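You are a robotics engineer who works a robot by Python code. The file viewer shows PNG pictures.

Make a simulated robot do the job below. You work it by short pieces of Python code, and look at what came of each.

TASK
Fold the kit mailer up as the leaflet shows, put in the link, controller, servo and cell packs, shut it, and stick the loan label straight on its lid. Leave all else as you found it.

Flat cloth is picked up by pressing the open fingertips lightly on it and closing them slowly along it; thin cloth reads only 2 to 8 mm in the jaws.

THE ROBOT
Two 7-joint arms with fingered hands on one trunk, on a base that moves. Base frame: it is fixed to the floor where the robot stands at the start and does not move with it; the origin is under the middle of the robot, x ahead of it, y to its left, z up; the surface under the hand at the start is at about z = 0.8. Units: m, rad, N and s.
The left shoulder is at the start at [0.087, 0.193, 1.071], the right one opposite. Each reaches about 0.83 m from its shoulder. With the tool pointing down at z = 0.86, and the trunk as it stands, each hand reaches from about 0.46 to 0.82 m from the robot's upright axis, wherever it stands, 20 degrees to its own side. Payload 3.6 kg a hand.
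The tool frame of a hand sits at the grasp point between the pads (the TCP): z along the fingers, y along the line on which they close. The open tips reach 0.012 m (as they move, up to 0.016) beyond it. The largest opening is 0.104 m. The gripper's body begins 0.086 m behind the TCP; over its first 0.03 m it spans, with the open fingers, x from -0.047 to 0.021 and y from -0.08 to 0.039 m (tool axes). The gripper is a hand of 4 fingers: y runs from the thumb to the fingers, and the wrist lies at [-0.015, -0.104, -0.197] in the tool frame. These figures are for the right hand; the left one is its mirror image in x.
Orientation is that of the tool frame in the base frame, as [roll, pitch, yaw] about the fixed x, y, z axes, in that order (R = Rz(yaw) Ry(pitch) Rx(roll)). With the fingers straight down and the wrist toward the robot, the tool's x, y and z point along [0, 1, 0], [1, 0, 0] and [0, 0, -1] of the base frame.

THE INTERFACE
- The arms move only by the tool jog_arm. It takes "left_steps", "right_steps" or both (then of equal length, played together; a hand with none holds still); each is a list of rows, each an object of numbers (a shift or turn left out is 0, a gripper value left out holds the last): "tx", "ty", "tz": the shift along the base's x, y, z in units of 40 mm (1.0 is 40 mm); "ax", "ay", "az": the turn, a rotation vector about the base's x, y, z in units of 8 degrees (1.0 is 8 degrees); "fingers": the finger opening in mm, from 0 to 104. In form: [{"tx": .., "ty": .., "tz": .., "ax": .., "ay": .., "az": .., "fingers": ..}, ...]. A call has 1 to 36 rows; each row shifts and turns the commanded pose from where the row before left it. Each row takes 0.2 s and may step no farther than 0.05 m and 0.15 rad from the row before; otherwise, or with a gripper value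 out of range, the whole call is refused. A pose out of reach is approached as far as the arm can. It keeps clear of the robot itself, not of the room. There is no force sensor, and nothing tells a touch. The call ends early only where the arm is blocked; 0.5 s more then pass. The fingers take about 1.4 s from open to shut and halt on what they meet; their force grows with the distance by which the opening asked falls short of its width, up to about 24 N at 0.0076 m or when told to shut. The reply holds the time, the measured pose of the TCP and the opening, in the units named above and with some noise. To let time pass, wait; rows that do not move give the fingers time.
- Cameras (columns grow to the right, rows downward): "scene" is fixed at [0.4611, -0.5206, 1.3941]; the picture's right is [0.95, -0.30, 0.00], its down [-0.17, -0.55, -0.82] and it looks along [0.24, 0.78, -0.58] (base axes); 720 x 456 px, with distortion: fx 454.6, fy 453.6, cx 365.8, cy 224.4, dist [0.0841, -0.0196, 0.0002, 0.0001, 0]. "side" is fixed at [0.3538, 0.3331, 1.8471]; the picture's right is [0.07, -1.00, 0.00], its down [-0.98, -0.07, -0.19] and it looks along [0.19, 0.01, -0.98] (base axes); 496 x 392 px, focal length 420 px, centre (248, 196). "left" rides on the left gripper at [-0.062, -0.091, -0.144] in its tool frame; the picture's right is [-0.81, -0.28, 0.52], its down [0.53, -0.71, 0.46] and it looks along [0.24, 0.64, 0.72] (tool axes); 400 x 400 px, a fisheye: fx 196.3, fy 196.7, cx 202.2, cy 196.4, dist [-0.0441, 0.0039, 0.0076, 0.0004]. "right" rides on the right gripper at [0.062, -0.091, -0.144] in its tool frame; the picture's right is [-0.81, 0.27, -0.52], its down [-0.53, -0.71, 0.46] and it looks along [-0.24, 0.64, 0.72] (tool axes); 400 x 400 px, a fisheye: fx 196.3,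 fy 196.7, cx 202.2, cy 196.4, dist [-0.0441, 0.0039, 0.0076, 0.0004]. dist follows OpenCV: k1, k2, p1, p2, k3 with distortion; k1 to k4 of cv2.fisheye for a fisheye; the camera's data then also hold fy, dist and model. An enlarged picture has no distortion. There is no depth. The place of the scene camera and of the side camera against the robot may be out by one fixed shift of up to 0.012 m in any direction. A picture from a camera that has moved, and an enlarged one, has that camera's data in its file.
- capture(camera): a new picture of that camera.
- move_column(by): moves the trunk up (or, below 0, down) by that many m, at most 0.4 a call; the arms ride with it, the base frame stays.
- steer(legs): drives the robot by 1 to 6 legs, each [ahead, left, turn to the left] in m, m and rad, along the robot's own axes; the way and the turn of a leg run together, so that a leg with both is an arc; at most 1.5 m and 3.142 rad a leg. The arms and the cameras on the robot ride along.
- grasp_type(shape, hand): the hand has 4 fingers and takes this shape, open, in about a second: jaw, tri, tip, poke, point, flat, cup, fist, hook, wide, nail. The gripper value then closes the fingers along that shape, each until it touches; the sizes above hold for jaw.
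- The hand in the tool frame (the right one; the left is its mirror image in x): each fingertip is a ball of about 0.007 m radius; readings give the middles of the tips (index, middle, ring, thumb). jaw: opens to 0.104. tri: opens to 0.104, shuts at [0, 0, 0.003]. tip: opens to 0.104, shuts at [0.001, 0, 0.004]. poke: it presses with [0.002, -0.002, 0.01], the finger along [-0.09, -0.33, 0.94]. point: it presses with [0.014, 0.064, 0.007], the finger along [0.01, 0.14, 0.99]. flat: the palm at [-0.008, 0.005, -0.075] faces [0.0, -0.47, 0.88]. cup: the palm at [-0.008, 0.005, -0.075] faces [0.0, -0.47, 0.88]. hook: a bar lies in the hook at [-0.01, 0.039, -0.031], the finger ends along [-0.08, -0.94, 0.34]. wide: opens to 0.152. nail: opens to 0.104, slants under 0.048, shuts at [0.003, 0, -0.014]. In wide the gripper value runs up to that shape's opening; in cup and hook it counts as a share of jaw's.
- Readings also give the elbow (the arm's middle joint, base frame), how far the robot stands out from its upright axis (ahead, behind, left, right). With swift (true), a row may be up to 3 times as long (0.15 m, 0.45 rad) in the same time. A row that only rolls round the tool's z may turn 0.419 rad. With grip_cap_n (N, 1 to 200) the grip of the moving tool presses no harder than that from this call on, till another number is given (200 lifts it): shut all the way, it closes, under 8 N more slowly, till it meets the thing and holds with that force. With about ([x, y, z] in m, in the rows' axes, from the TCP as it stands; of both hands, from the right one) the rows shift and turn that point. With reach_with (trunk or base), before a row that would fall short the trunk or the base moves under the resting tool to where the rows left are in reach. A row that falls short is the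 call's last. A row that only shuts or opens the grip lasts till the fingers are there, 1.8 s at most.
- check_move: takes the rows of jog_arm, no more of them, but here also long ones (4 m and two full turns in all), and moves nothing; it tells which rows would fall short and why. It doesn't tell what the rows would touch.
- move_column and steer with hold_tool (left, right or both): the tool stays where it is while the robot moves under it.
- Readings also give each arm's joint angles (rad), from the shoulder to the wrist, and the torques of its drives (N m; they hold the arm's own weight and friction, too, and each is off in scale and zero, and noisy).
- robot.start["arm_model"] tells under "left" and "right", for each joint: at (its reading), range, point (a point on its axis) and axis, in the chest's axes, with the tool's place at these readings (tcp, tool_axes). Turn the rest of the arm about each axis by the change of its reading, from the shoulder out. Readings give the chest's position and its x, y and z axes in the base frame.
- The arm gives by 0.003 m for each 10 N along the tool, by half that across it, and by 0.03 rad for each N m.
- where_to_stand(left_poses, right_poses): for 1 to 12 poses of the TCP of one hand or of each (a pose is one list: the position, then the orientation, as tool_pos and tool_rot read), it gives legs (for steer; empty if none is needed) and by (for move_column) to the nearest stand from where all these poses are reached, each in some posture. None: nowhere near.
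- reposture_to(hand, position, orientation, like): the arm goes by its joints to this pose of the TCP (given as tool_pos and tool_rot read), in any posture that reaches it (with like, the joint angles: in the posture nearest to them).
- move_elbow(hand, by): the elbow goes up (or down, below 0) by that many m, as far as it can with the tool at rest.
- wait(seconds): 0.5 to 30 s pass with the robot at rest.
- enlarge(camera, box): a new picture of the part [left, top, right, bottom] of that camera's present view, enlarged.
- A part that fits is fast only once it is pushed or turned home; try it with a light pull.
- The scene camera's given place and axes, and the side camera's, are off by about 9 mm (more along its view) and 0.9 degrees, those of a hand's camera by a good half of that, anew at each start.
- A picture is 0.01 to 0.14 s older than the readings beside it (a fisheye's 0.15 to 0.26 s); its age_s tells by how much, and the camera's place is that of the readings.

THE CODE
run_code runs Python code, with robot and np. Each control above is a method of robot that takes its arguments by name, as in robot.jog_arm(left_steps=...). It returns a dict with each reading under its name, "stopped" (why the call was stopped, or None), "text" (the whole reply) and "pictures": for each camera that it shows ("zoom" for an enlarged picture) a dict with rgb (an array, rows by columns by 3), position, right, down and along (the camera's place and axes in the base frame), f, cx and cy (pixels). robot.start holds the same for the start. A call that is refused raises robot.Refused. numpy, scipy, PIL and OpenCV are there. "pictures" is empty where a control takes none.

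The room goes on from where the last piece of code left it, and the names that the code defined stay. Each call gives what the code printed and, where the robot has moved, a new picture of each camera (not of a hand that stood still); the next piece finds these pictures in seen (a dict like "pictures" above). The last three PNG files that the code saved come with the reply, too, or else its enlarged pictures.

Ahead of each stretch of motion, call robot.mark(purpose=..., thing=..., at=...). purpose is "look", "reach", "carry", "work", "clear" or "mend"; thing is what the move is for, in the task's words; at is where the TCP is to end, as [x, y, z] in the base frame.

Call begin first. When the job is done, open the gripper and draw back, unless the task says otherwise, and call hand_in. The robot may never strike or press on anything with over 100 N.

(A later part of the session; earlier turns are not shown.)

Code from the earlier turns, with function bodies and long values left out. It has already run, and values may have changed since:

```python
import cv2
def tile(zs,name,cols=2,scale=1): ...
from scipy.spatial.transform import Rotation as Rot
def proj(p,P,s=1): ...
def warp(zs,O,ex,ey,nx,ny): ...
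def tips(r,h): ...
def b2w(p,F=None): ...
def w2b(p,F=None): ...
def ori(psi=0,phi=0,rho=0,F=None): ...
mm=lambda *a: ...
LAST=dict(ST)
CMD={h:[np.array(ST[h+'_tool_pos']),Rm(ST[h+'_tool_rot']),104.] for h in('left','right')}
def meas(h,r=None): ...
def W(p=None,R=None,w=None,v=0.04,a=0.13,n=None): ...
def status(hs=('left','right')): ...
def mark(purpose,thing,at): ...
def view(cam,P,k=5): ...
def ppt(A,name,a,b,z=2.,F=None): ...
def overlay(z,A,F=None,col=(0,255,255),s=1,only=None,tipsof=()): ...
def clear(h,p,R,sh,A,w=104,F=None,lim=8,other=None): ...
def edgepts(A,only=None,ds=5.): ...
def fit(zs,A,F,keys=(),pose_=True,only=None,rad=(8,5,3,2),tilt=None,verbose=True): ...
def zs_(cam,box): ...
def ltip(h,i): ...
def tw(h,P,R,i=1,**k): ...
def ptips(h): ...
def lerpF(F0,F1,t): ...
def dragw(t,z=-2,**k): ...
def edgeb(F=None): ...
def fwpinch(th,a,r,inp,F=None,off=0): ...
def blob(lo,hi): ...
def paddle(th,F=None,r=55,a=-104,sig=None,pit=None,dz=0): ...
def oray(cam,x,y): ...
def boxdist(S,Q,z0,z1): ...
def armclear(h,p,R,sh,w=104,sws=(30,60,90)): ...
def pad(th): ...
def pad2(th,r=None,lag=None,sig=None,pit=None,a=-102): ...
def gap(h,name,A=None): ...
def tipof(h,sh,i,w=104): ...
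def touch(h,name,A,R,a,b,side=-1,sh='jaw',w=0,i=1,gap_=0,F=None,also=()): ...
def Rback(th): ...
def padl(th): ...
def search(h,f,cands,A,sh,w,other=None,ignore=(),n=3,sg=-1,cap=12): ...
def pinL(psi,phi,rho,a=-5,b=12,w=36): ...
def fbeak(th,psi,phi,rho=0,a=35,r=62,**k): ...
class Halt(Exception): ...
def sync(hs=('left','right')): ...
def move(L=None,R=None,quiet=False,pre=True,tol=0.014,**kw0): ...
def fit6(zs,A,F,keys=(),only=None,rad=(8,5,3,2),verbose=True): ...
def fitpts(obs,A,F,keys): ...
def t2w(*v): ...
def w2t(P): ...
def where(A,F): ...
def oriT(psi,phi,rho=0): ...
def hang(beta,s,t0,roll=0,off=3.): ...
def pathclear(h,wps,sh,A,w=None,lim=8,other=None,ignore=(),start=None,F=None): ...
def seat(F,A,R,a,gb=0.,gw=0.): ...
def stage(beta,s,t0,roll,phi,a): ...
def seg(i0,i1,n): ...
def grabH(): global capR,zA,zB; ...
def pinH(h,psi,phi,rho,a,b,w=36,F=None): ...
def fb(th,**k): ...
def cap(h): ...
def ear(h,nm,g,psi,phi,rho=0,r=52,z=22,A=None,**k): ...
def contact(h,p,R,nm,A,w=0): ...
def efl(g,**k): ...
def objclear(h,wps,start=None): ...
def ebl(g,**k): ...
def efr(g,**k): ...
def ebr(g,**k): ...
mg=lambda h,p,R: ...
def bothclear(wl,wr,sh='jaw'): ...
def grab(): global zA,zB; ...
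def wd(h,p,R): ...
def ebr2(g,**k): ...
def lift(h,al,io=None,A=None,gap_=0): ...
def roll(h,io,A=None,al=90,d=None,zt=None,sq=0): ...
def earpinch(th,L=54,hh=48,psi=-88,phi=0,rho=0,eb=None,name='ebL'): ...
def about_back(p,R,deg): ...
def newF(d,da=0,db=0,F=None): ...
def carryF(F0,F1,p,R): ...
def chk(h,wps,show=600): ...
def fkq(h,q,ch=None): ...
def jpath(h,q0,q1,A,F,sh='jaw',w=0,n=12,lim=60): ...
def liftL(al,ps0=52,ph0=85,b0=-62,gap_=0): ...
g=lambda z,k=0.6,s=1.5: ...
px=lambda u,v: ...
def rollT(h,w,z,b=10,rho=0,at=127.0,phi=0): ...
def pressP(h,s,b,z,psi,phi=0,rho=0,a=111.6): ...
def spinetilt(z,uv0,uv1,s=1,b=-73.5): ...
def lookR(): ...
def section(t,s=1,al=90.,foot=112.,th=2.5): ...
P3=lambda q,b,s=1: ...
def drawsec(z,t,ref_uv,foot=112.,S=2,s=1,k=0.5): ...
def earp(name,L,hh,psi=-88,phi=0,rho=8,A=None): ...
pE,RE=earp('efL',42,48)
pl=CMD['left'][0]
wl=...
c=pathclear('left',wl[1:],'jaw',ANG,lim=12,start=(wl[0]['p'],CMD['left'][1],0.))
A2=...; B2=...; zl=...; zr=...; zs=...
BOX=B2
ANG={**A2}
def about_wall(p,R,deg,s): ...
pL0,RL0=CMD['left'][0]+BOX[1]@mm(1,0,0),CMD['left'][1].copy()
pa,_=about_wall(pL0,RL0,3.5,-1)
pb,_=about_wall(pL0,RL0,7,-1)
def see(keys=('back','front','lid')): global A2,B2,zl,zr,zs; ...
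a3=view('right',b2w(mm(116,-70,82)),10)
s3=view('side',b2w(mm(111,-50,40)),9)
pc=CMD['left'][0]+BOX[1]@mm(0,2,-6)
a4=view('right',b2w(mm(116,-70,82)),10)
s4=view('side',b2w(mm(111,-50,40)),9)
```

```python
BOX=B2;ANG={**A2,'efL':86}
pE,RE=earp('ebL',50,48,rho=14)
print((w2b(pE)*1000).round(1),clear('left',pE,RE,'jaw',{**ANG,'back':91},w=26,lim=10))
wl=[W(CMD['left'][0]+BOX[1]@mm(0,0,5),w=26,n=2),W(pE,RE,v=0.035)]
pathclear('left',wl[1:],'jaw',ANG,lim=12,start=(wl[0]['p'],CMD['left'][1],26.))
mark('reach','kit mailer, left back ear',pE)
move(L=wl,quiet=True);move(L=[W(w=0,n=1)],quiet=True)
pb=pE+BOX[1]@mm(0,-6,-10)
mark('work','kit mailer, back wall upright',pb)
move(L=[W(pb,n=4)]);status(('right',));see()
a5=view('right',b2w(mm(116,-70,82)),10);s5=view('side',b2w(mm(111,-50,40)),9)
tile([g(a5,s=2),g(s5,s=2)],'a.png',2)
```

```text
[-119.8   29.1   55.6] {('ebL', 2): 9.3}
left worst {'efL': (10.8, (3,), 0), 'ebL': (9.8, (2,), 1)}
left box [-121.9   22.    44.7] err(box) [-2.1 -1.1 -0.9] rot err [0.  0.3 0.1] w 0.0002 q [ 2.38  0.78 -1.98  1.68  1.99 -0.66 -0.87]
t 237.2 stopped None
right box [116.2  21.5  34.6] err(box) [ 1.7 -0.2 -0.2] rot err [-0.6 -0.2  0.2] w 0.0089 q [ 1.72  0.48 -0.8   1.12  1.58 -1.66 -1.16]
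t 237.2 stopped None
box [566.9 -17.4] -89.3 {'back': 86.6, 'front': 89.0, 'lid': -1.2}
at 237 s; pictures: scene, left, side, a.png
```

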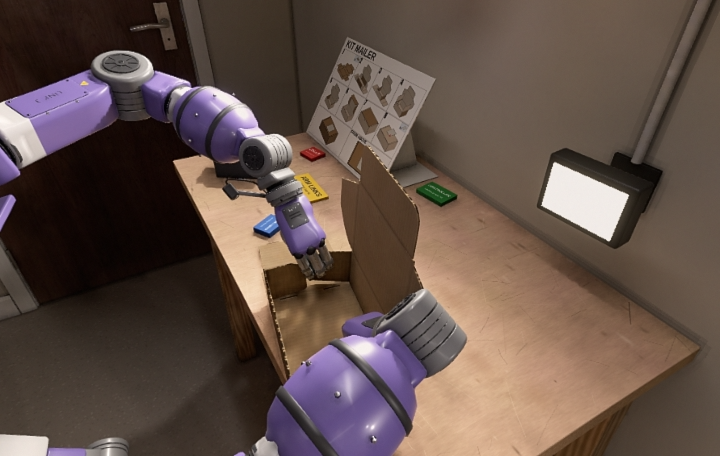

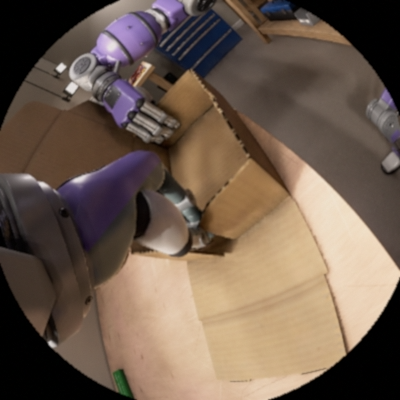

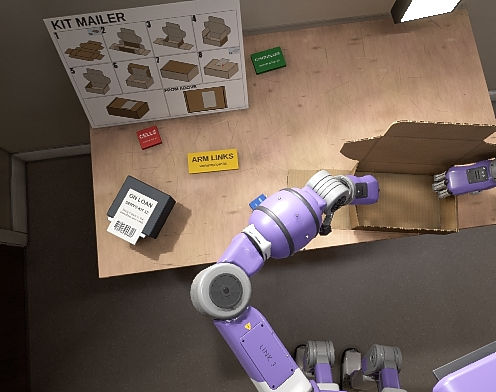

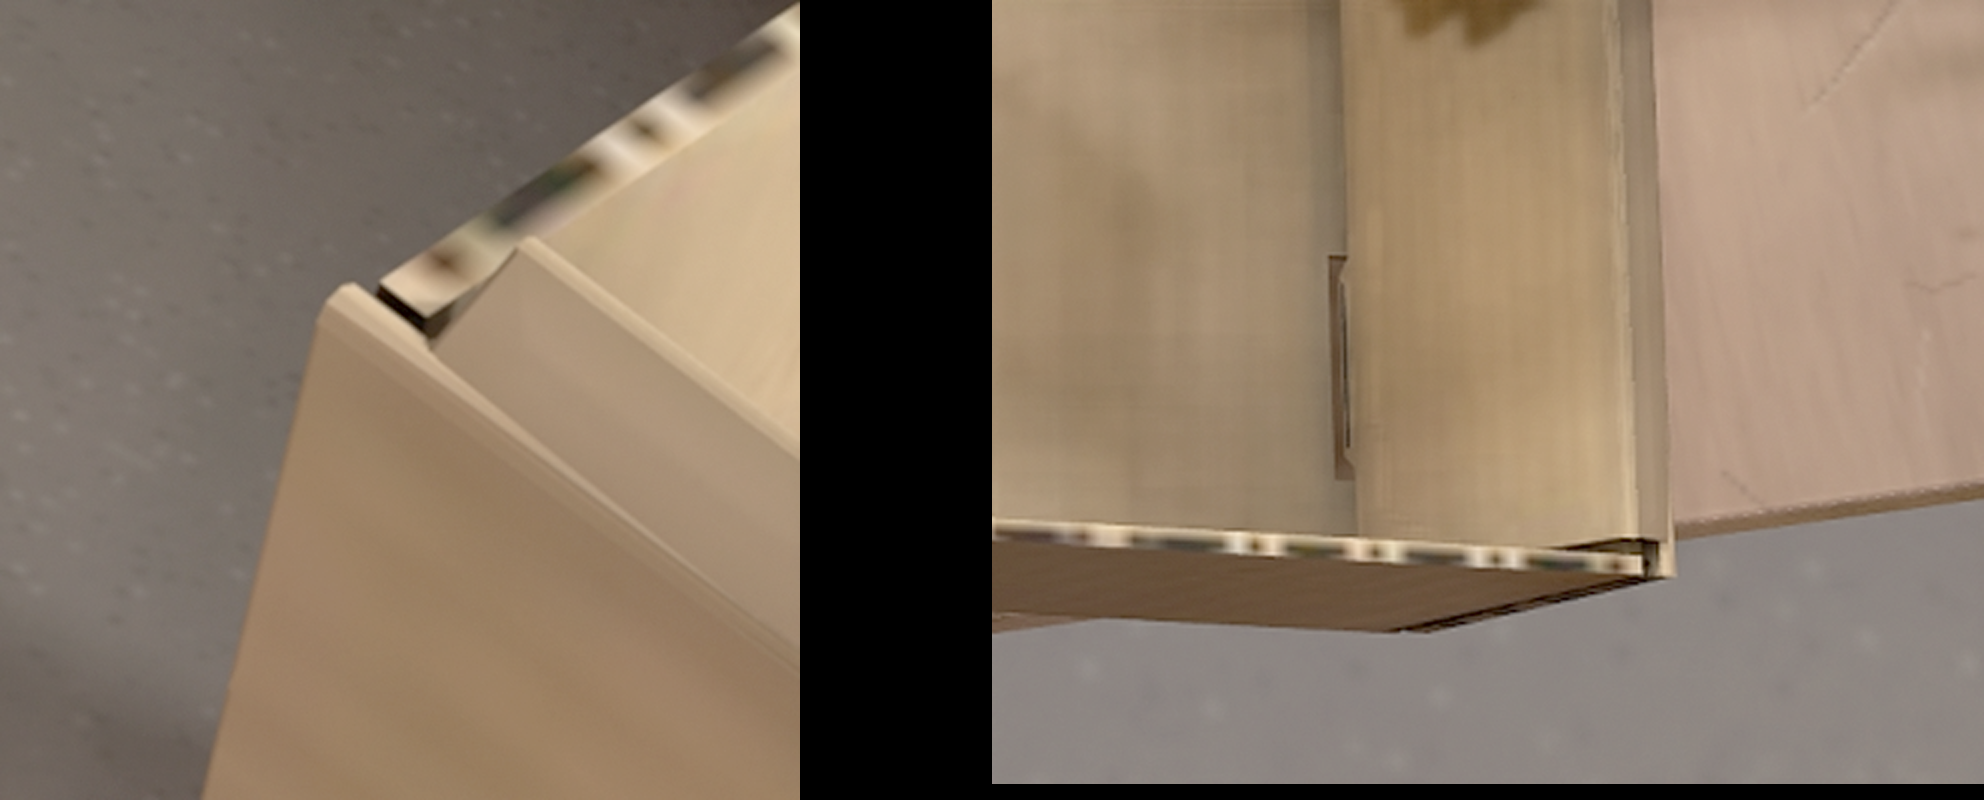

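```python
see(('back','front','lid','efL','ebL'));BOX=B2;ANG={**A2}
status(('left',));print((w2b(tips(LAST,'left'))*1000).round(1))
z1=view('left',b2w(mm(-120,10,45)),3);z2=view('scene',b2w(mm(-120,10,45)),6)
tile([overlay({**z1,'rgb':g(z1,s=1)},ANG,BOX,s=2,only=('ebL','efL'),tipsof=('left',)),overlay({**z2,'rgb':g(z2,s=1)},ANG,BOX,s=1.35,only=('ebL','efL'))],'a.png',2)
```

```text
box [567. -18.] -89.3 {'back': 87.0, 'front': 88.9, 'lid': -1.6, 'efL': 83.1, 'ebL': 72.6}
left box [-121.7    6.8   44.7] err(box) [-2.1 -1.2 -0.9] rot err [0.  0.3 0.1] w 0.0002 q [ 2.38  0.78 -1.98  1.68  1.99 -0.66 -0.87]
t 237.2 stopped None
[[-117.8    2.2   39.4]
 [-119.9   18.1   44.2]
 [-122.6   32.6   52.2]
 [-123.     8.7   44.3]]
at 237 s; pictures: a.png
```

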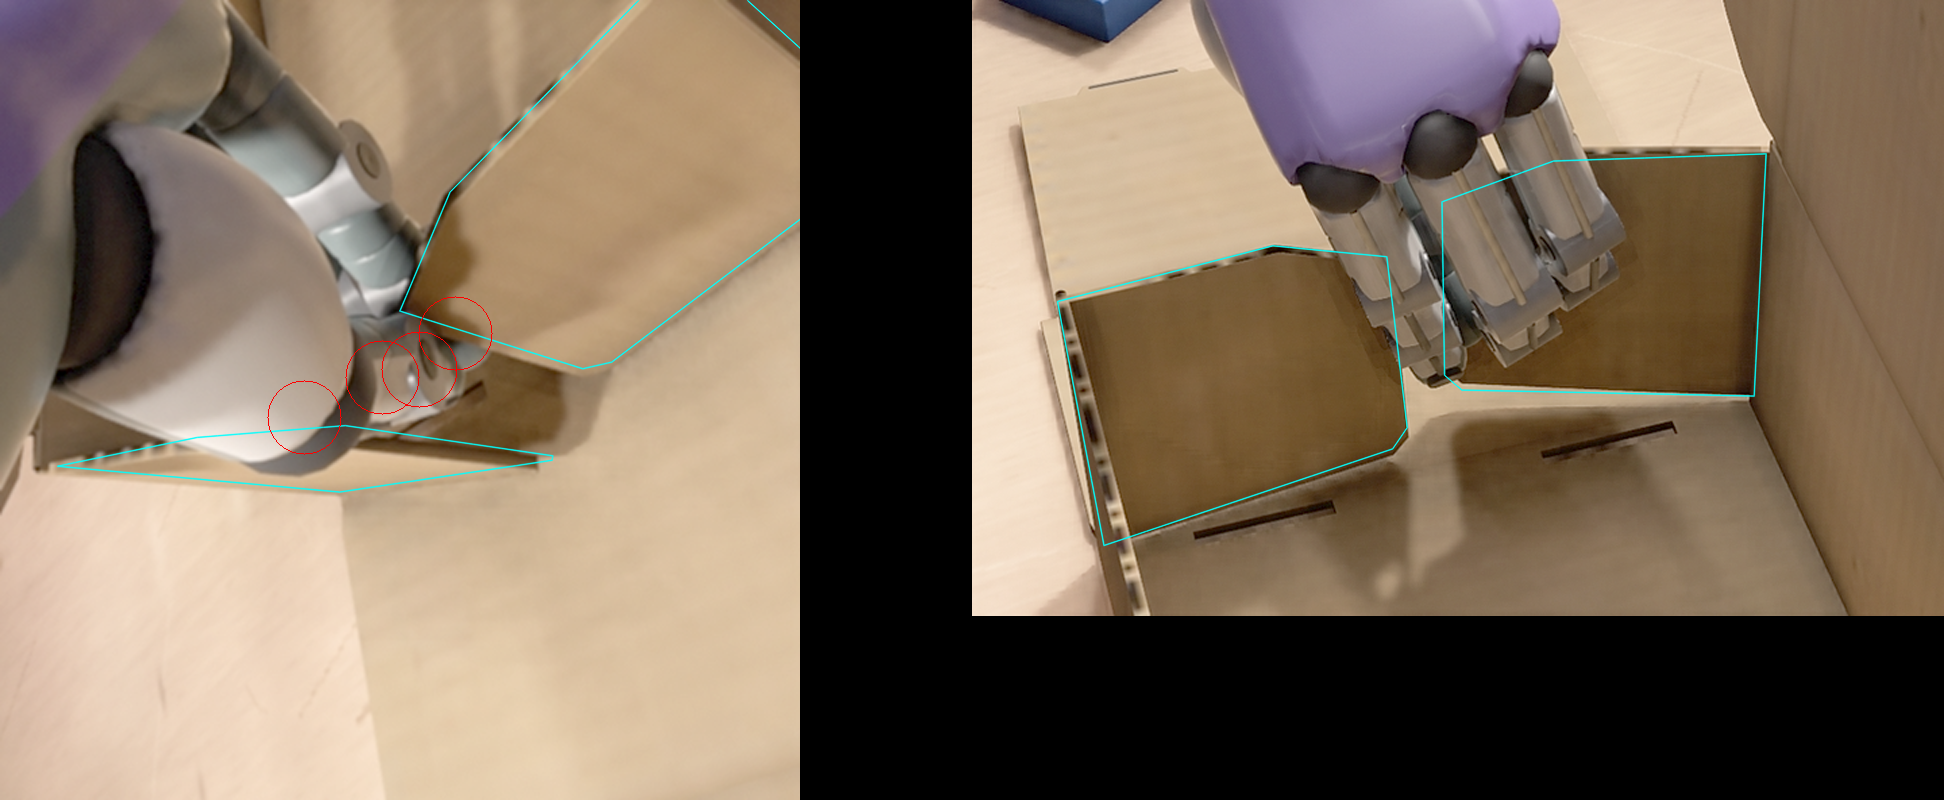

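```python
ANG['ebL']=80
pE,RE=earp('ebL',44,48,rho=14);print((w2b(pE)*1000).round(1))
p0=CMD['left'][0]
wl=[W(p0+BOX[1]@mm(3,1,26),v=0.03),W(p0+BOX[1]@mm(2,8,52),w=10,v=0.03),W(pE+BOX[1]@mm(0,-2,44),RE,w=38,n=3)]
mark('mend','kit mailer, left back ear',pE)
move(L=wl)
see(('back','front','lid','efL','ebL'));BOX=B2;ANG={**A2}
pE,RE=earp('ebL',44,48,rho=14);print((w2b(pE)*1000).round(1));print((w2b(tips(LAST,'left'))*1000).round(1))
pathclear('left',[W(pE,w=36,v=0.02)],'jaw',ANG,lim=14)
z1=view('left',b2w(mm(-120,20,60)),2.5);z2=view('scene',b2w(mm(-120,10,60)),6)
tile([overlay({**z1,'rgb':g(z1,s=1)},ANG,BOX,s=2,only=('ebL','efL'),tipsof=('left',)),overlay({**z2,'rgb':g(z2,s=1)},ANG,BOX,s=1.35,only=('ebL','efL'))],'a.png',2)
```

```text
[-122.9   34.9   54.6]
left box [-123.6   31.    97.3] err(box) [-0.8 -1.9 -1.3] rot err [-0.1  0.1  0.1] w 0.0335 q [ 2.43  0.74 -1.91  1.53  2.16 -0.83 -1.03]
t 238.7 stopped None
box [566.2 -17.5] -89.0 {'back': 85.6, 'front': 89.8, 'lid': 0.0, 'efL': 83.8, 'ebL': 77.5}
[-124.8   36.4   55.5]
[[ -97.1   28.7   92.4]
 [ -98.1   44.9   96.8]
 [ -98.4   59.6  103.9]
 [-148.3   32.1   94.5]]
left worst {'lid': (11.4, (2,), 1), 'back': (9.2, (2,), 2), 'ebL': (11.3, (2,), 2), 'wingL': (13.9, (2,), 1)}
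at 239 s; pictures: scene, left, side, a.png
```

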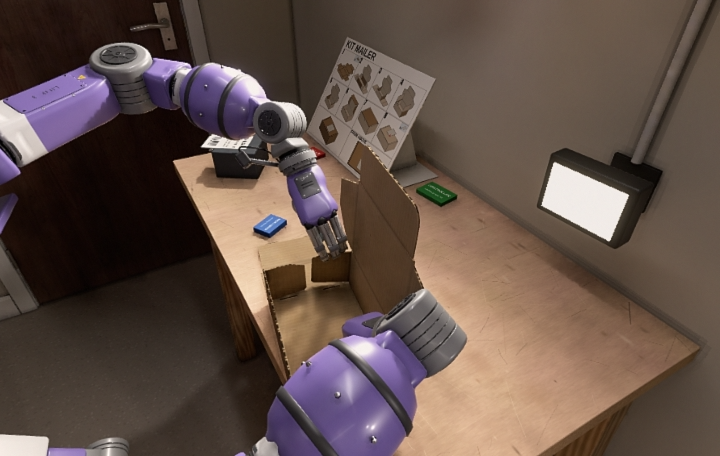

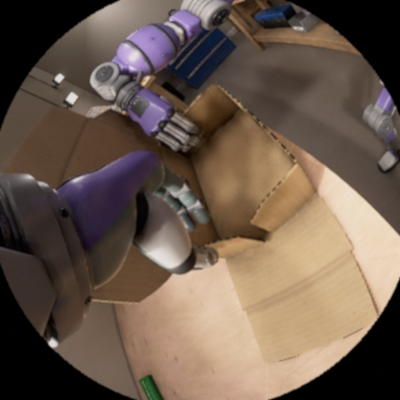

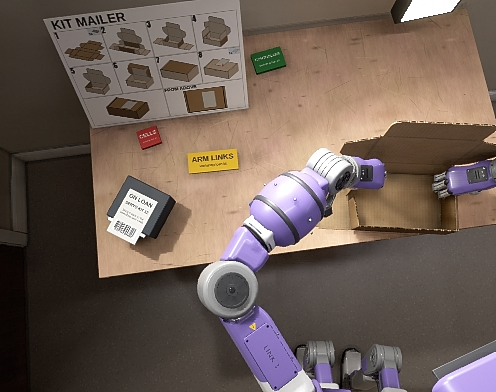

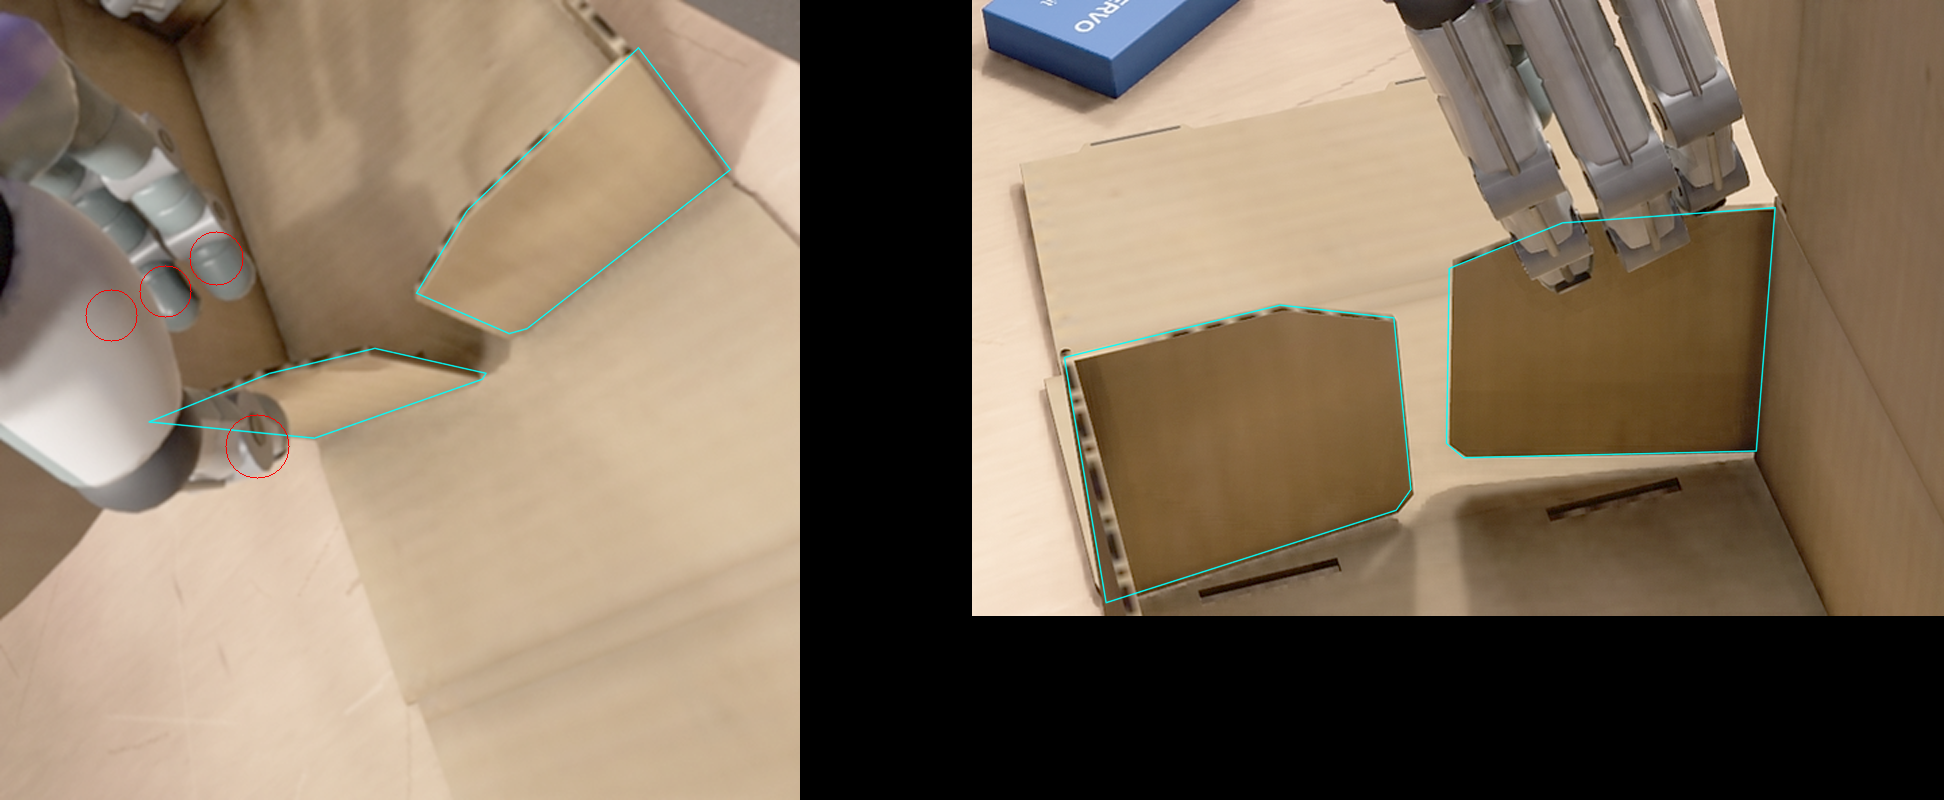

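```python
pE=b2w(mm(-121,32,55.5))
move(L=[W(pE,w=32,v=0.025)],quiet=True);move(L=[W(pE+BOX[1]@mm(3,0,0),w=0,n=1)])
pb=CMD['left'][0]+BOX[1]@mm(0,-6,-10)
mark('work','kit mailer, back wall upright',pb)
move(L=[W(pb,n=4)]);status(('right',));see()
a5=view('right',b2w(mm(116,-70,82)),10);s5=view('side',b2w(mm(111,-50,40)),9)
tile([g(a5,s=2),g(s5,s=2)],'a.png',2)
```

```text
left box [-117.5   30.7   53.7] err(box) [ 0.5 -1.3 -1.8] rot err [-0.1  0.3  0.1] w 0.0197 q [ 2.34  0.73 -1.91  1.54  2.1  -0.76 -1.03]
t 240.3 stopped None
left box [-115.5   26.9   47.3] err(box) [2.5 0.9 1.8] rot err [ 0.5  0.2 -0.1] w 0.0012 q [ 2.33  0.74 -1.91  1.57  2.08 -0.74 -1.02]
t 241.7 stopped None
right box [116.4  20.5  34.8] err(box) [ 1.5 -0.2  0. ] rot err [-0.6 -0.1  0.2] w 0.0084 q [ 1.72  0.48 -0.8   1.12  1.58 -1.66 -1.16]
t 241.7 stopped None
box [564.5 -17.6] -88.4 {'back': 86.2, 'front': 89.7, 'lid': -0.9}
at 242 s; pictures: scene, left, side, a.png
```

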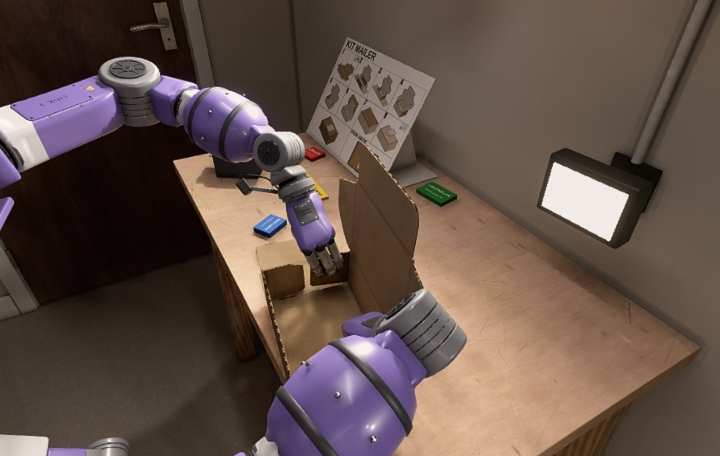

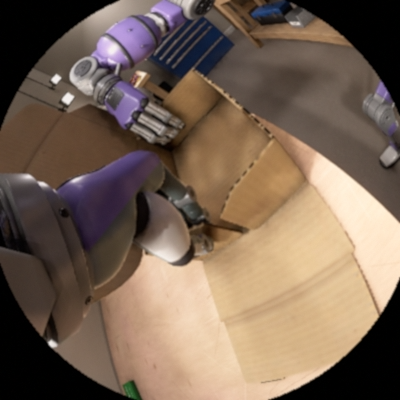

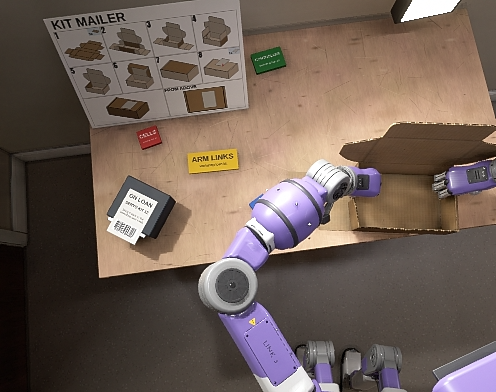

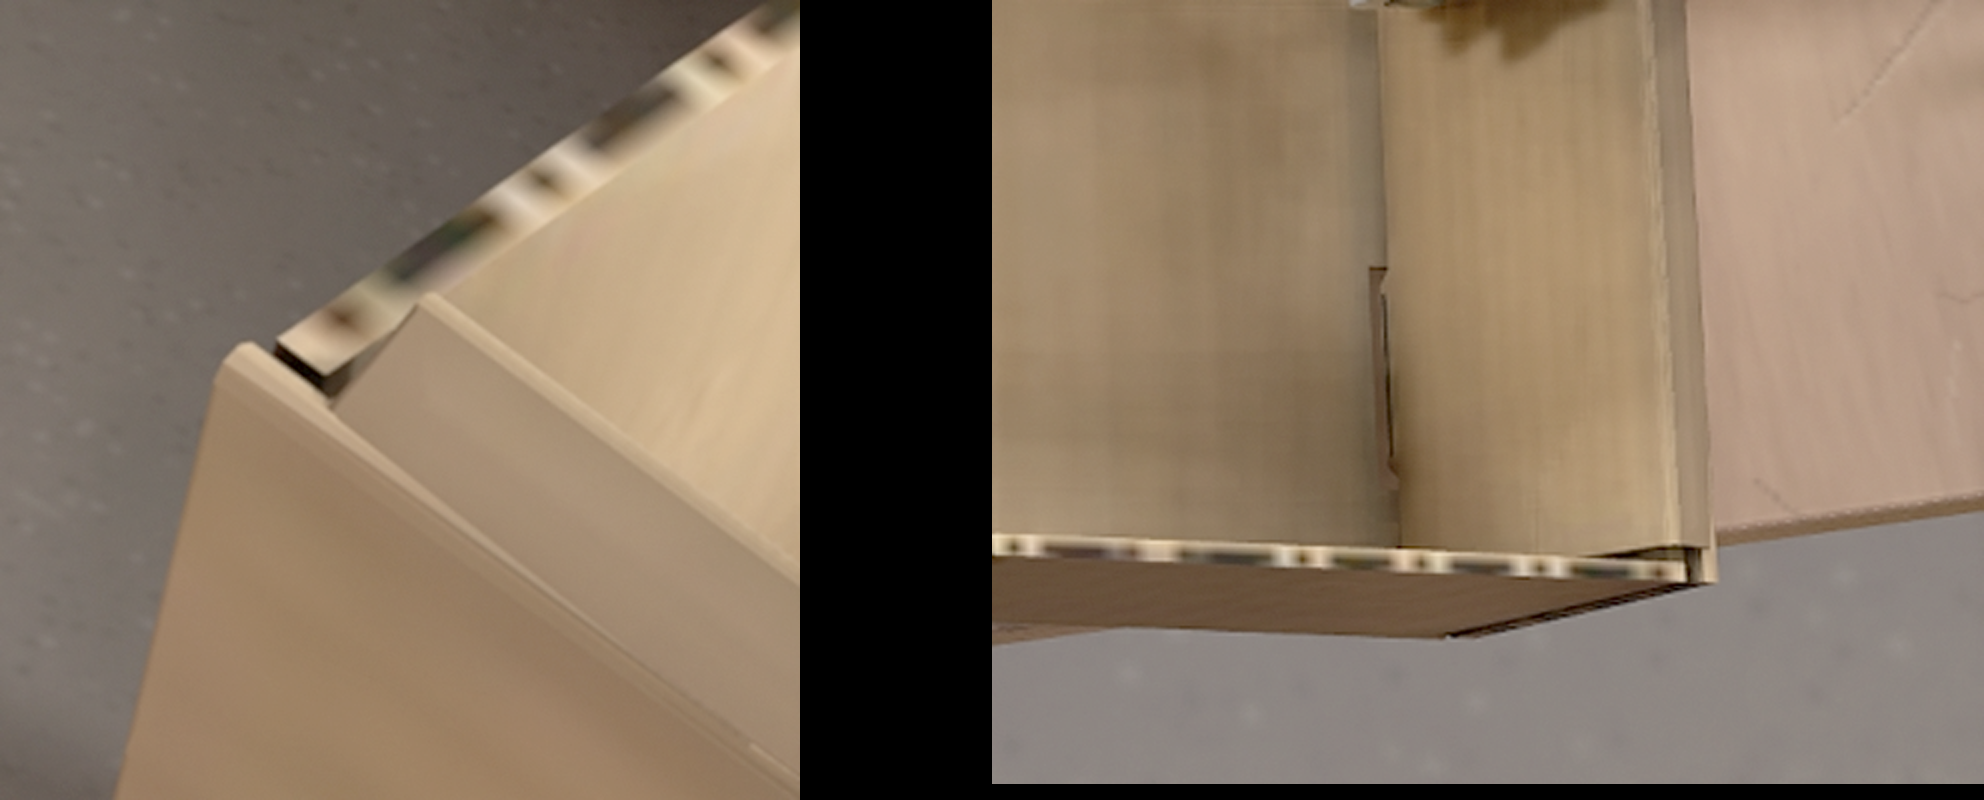

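```python
pb=CMD['left'][0]+BOX[1]@mm(0,-5,-7)
move(L=[W(pb,n=3)]);status(('right',));see()
a6=view('right',b2w(mm(116,-70,82)),10);s6=view('side',b2w(mm(111,-50,40)),9)
tile([g(a6,s=2),g(s6,s=2)],'a.png',2)
```

```text
left box [-116.4   22.1   43.3] err(box) [1.6 1.1 4.8] rot err [ 0.8 -0.2 -0.3] w 0.0016 q [ 2.33  0.75 -1.92  1.59  2.07 -0.72 -1.02]
t 242.5 stopped None
right box [116.3  20.3  35. ] err(box) [ 1.4 -0.4  0.2] rot err [-0.6 -0.1  0.2] w 0.0084 q [ 1.72  0.48 -0.8   1.12  1.58 -1.66 -1.16]
t 242.5 stopped None
box [564.  -17.4] -88.3 {'back': 89.5, 'front': 89.8, 'lid': -0.2}
at 243 s; pictures: scene, left, side, a.png
```

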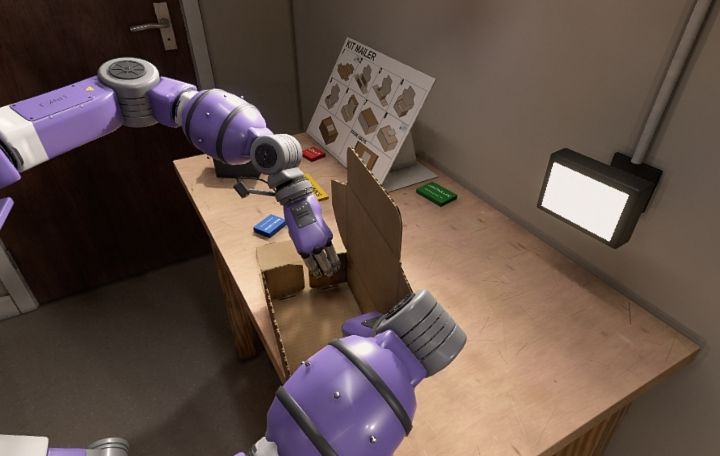

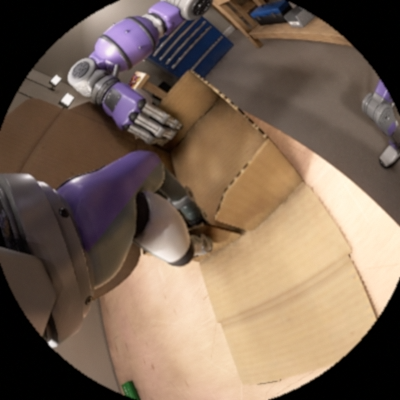

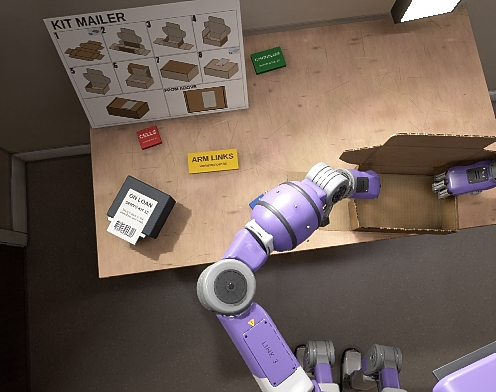

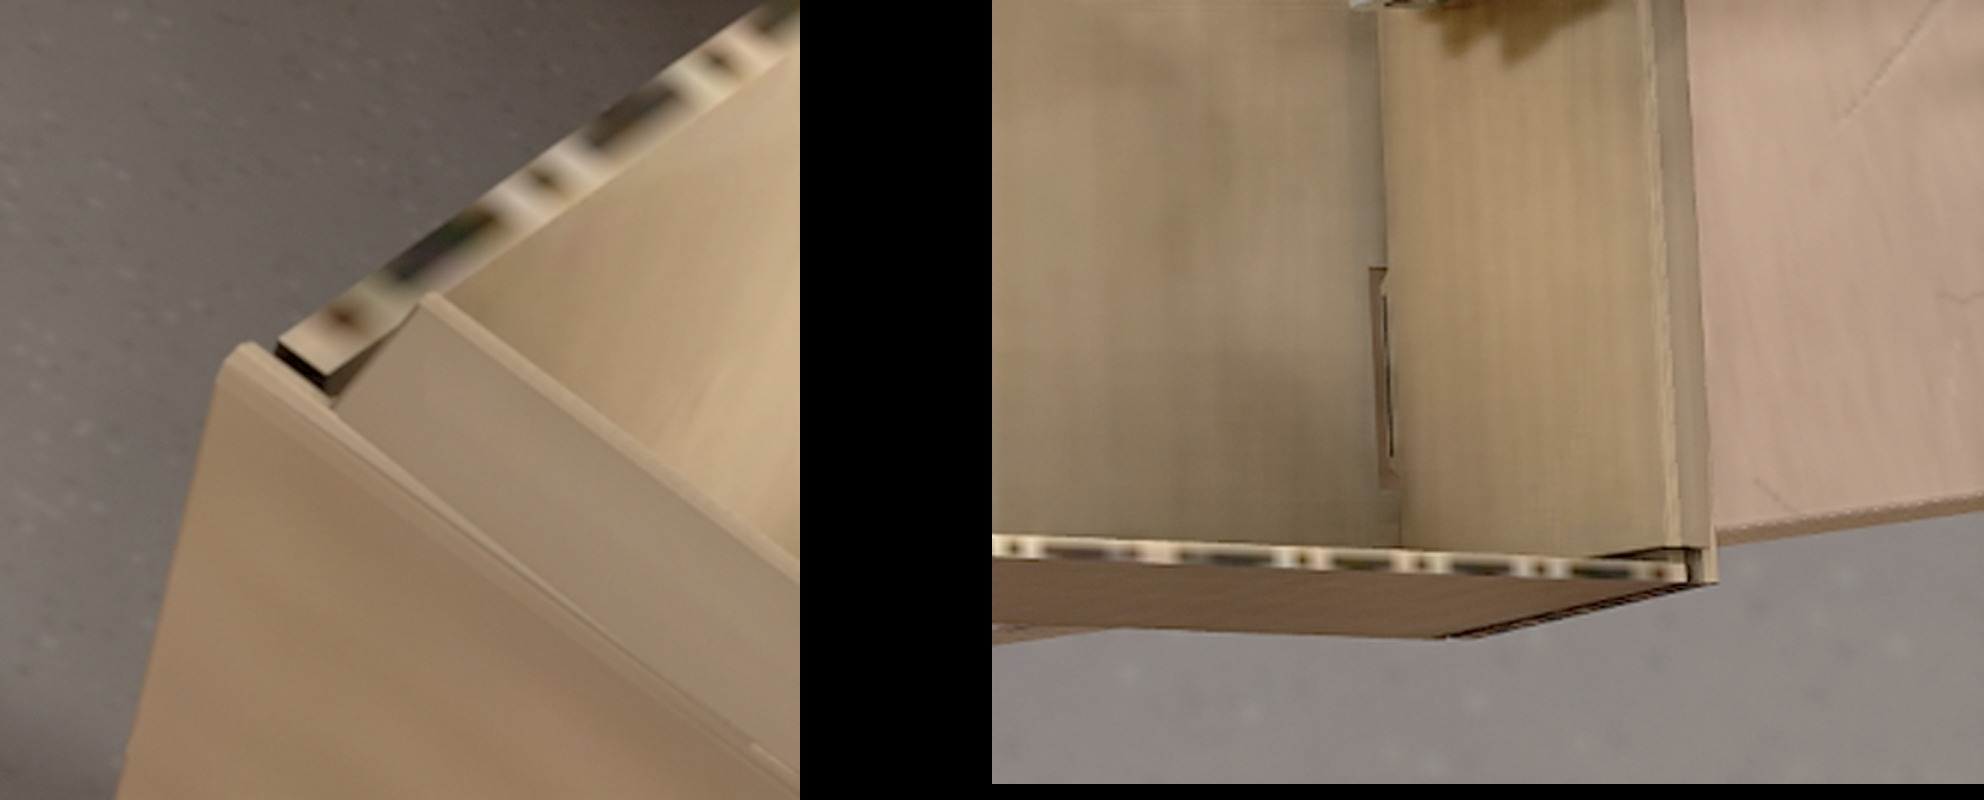

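```python
BOX=B2;ANG={**A2}
zt=view('left',b2w(mm(111,-35,3)),14);st=view('side',b2w(mm(111,-40,3)),20)
for z in (zt,st):
    P=b2w(mm(110,-40,2.5));u0=proj(z,P)[0];print('cam',(w2b(z['position'])*1000).round(0),'per mm a',(proj(z,b2w(mm(111,-40,2.5)))[0]-u0).round(2),'b',(proj(z,b2w(mm(110,-39,2.5)))[0]-u0).round(2),'z',(proj(z,b2w(mm(110,-40,3.5)))[0]-u0).round(2))
def rect(z,a0,a1,b0,b1,zz,res=0.03):
    return warp([z],b2w(mm(a0,b1,zz)),BOX[1][:,0]*res/1000,-BOX[1][:,1]*res/1000,int((a1-a0)/res),int((b1-b0)/res))
ims=[rect(z,100,128,-62,-18,2.5) for z in (zt,st)]
ims=[np.clip((i.astype(float)-i[i.sum(2)>0].mean(0))*2.2+130,0,255).astype(np.uint8) for i in ims]
for i in ims:
    for a in range(100,128,2): cv2.line(i,(int((a-100)/0.03),0),(int((a-100)/0.03),15),(255,255,0),1);cv2.putText(i,str(a),(int((a-100)/0.03)-14,30),0,0.45,(255,255,0),1)
tile(ims,'a.png',2)
```

```text
cam [-207.  -74.  169.] per mm a [-1.33 -1.88] b [-3.07  3.81] z [-3.16 -2.82]
cam [-364. -202. 1067.] per mm a [6.33 0.23] b [-0.31 -6.24] z [ 2.77 -0.85]
at 243 s; pictures: a.png
```

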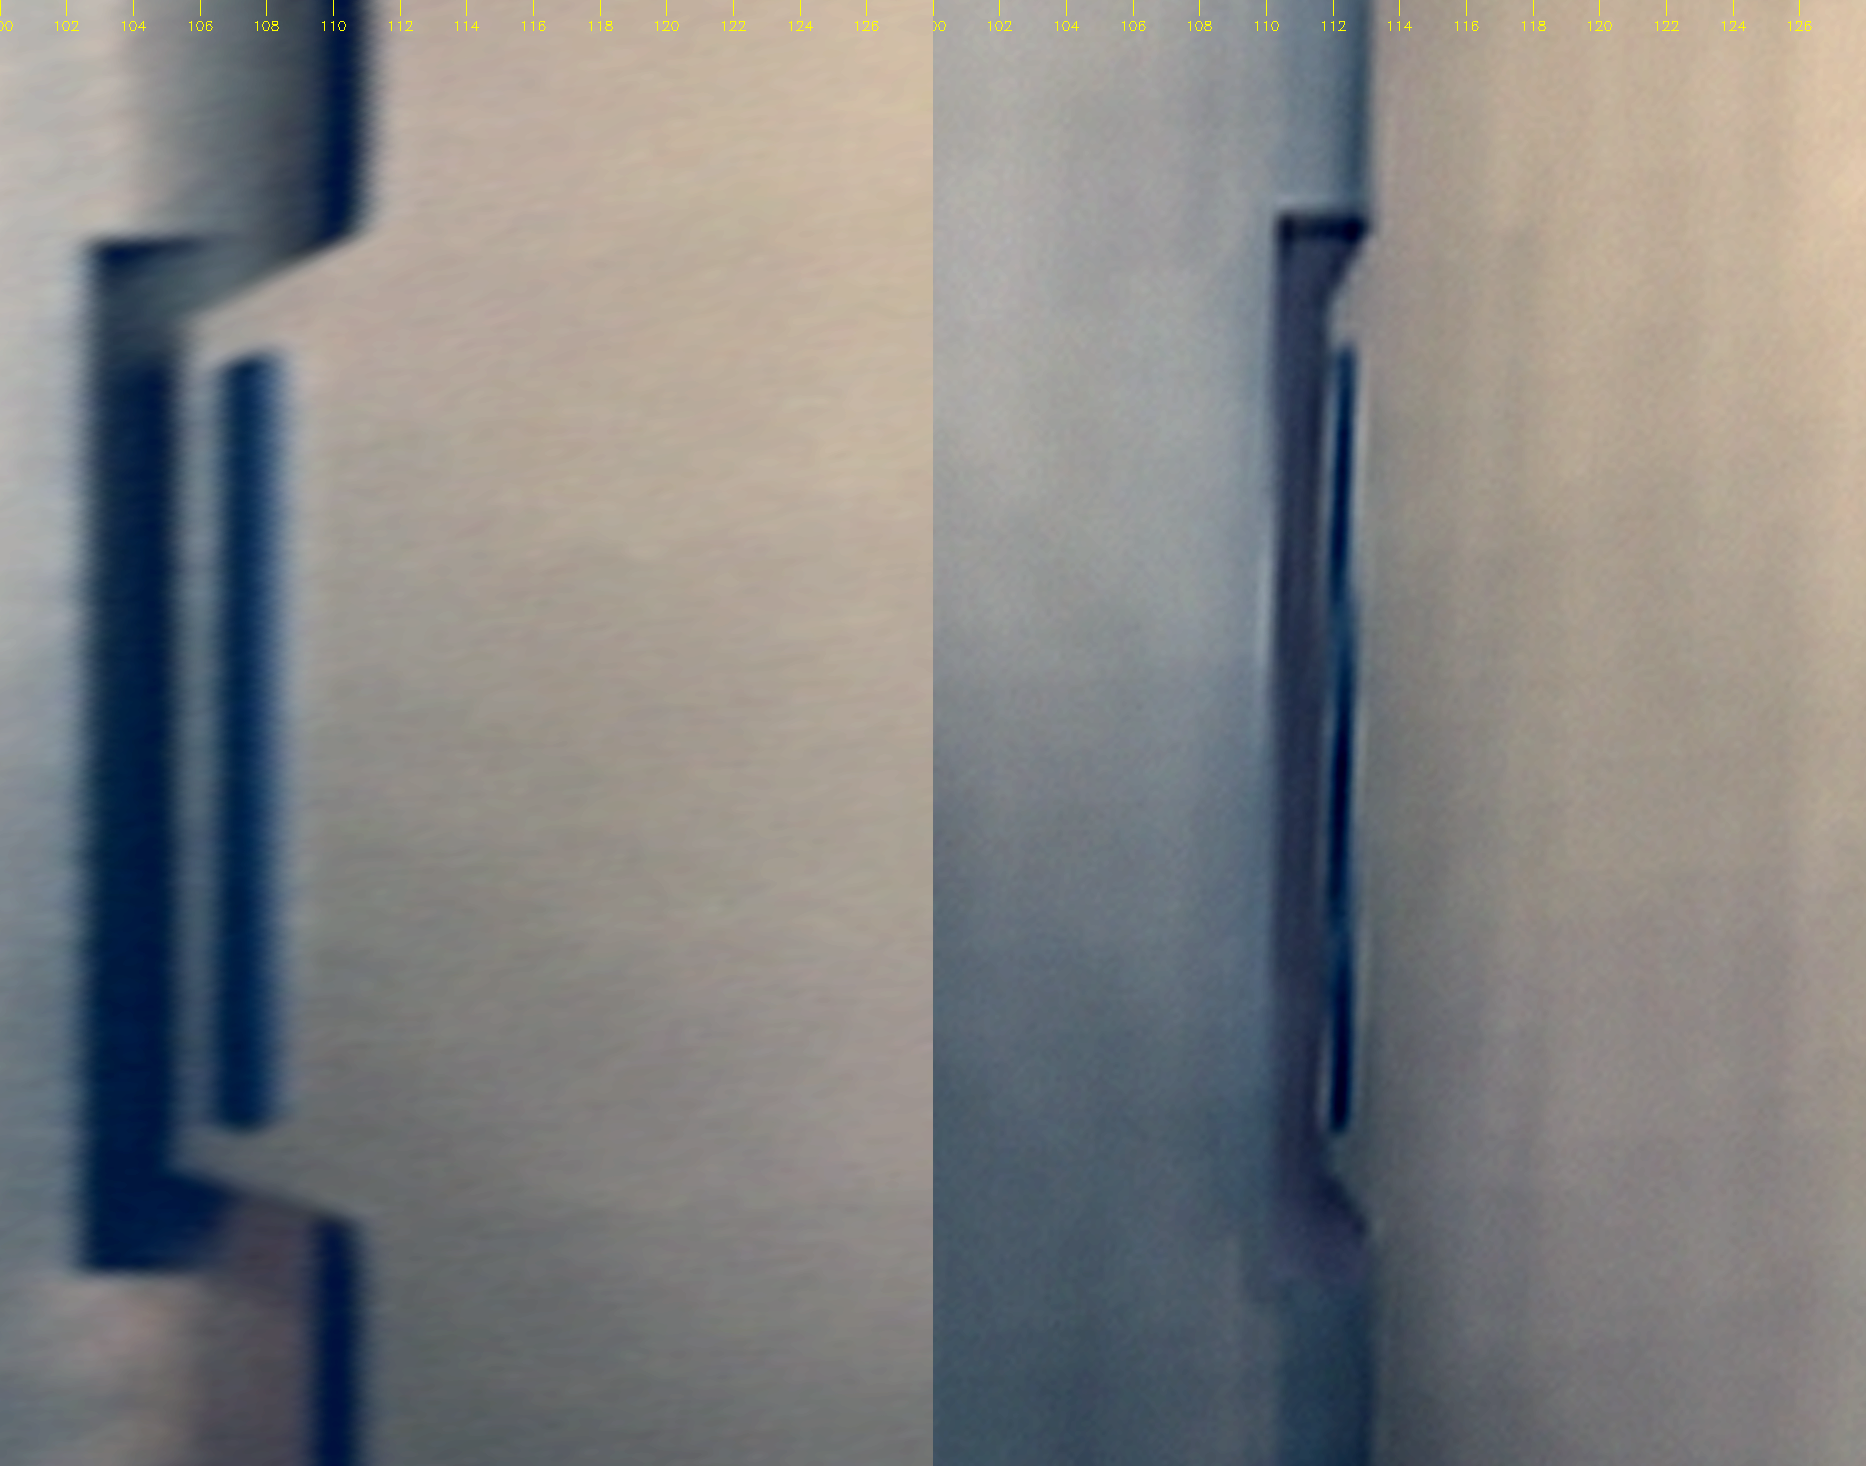

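```python
pH,RP=pressP('left',1,-60,101,-86,18,4,a=115)
p0=CMD['left'][0]
wl=[W(p0+[0,0,0.006],n=1),W(w=30,n=1),W(p0+BOX[1]@mm(-2,-10,60),v=0.035),W(b2w(mm(-60,-20,116)),ori(-88,8,10),w=10),W(b2w(mm(60,-58,112)),RP,w=0),W(pH+[0,0,0.004]),W(pH)]
oth=('right',*meas('right'),'jaw',12)
pathclear('left',wl[2:],'jaw',{**ANG,'ebL':82},lim=15,other=oth,start=(wl[0]['p'],CMD['left'][1],30.))
mark('reach','kit mailer, right spine',pH)
move(L=wl);see();BOX=B2;ANG={**A2};print((w2b(tips(LAST,'left'))*1000).round(1));print((w2b(tips(LAST,'right'))*1000).round(1))
a0,b0_=lookR()
tile([g(a0,s=2),g(b0_,s=2)],'a.png',2)
```

```text
left worst {'ebL': (9.2, (3,), 0), 'hand': (20.1, (12, 20), 9), 'outR': (13.5, (0,), 10), 'inR': (13.0, (0,), 10)}
left box [106.4 -56.7 100.6] err(box) [-0.4 -1.6 -1.6] rot err [ 0.3  0.4 -0.1] w 0.0001 q [ 2.38  0.4  -1.89  1.69  2.14 -0.4  -0.56]
t 246.8 stopped None
box [564.3 -18.2] -87.8 {'back': 90.6, 'front': 89.2, 'lid': -0.8}
[[106.3 -65.6  97.1]
 [108.6 -47.6  99.5]
 [107.  -30.8 102.6]
 [107.5 -56.9 102.9]]
[[105.3  13.6  32.2]
 [105.6  30.2  31.9]
 [104.6  46.3  33.1]
 [125.5  21.1  32.7]]
at 247 s; pictures: scene, left, side, a.png
```

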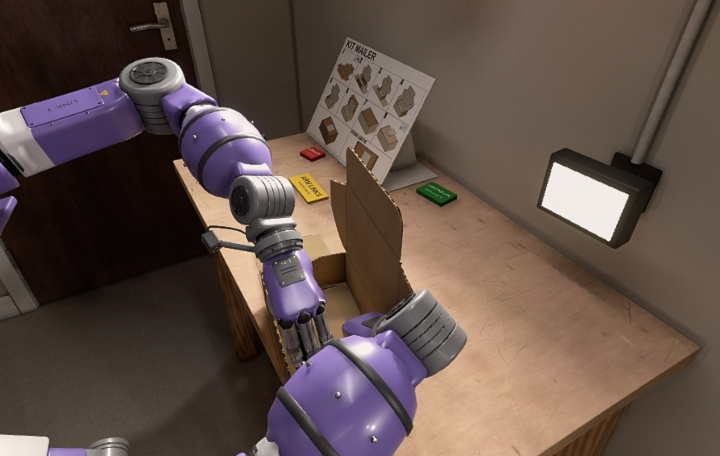

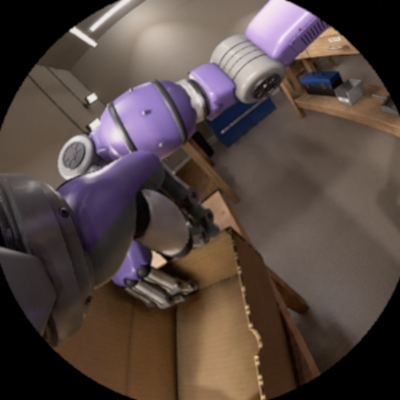

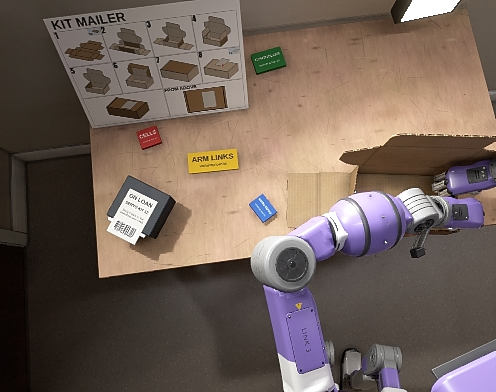

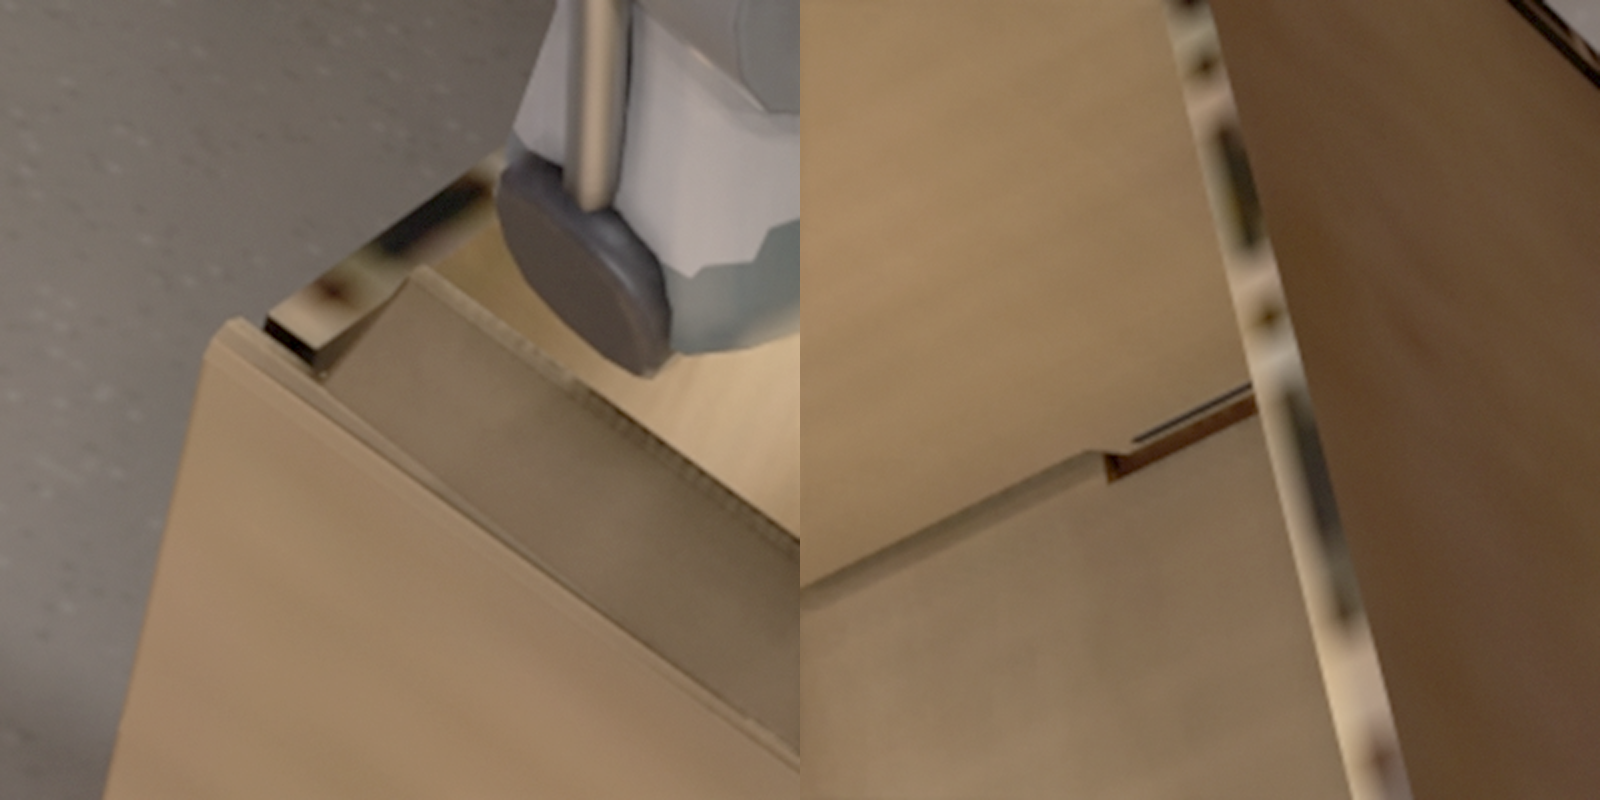

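```python
p0=CMD['left'][0]+BOX[1]@mm(4.8,3,-3);p1=p0+[0,0,-0.016]
mark('work','kit mailer, press right tabs into the slots',p1)
move(L=[W(p0,n=1),W(p1,v=0.005)]);print((w2b(tips(LAST,'left'))*1000).round(1));status(('right',));print((w2b(tips(LAST,'right'))*1000).round(1))
a1,b1_=lookR()
tile([g(a0,s=2),g(a1,s=2),g(b0_,s=2),g(b1_,s=2)],'a.png',2)
```

```text
left box [111.5 -55.4  91. ] err(box) [ 1.2 -2.1  7.8] rot err [ 0.8 -0.4 -0.1] w 0.0001 q [ 2.34  0.38 -1.89  1.67  2.12 -0.37 -0.58]
t 248.3 stopped None
[[113.9 -60.7  88.3]
 [115.4 -43.7  92.1]
 [110.6 -28.5  92.3]
 [113.7 -53.3  91.5]]
right box [115.9  19.9  34.6] err(box) [ 1.3 -0.3 -0.2] rot err [-0.6 -0.2  0.2] w 0.0079 q [ 1.72  0.48 -0.8   1.11  1.58 -1.65 -1.17]
t 248.3 stopped None
[[105.1  12.7  31. ]
 [105.3  30.   31.9]
 [105.3  47.4  33.2]
 [125.1  20.9  32.7]]
at 248 s; pictures: scene, left, side, a.png
```

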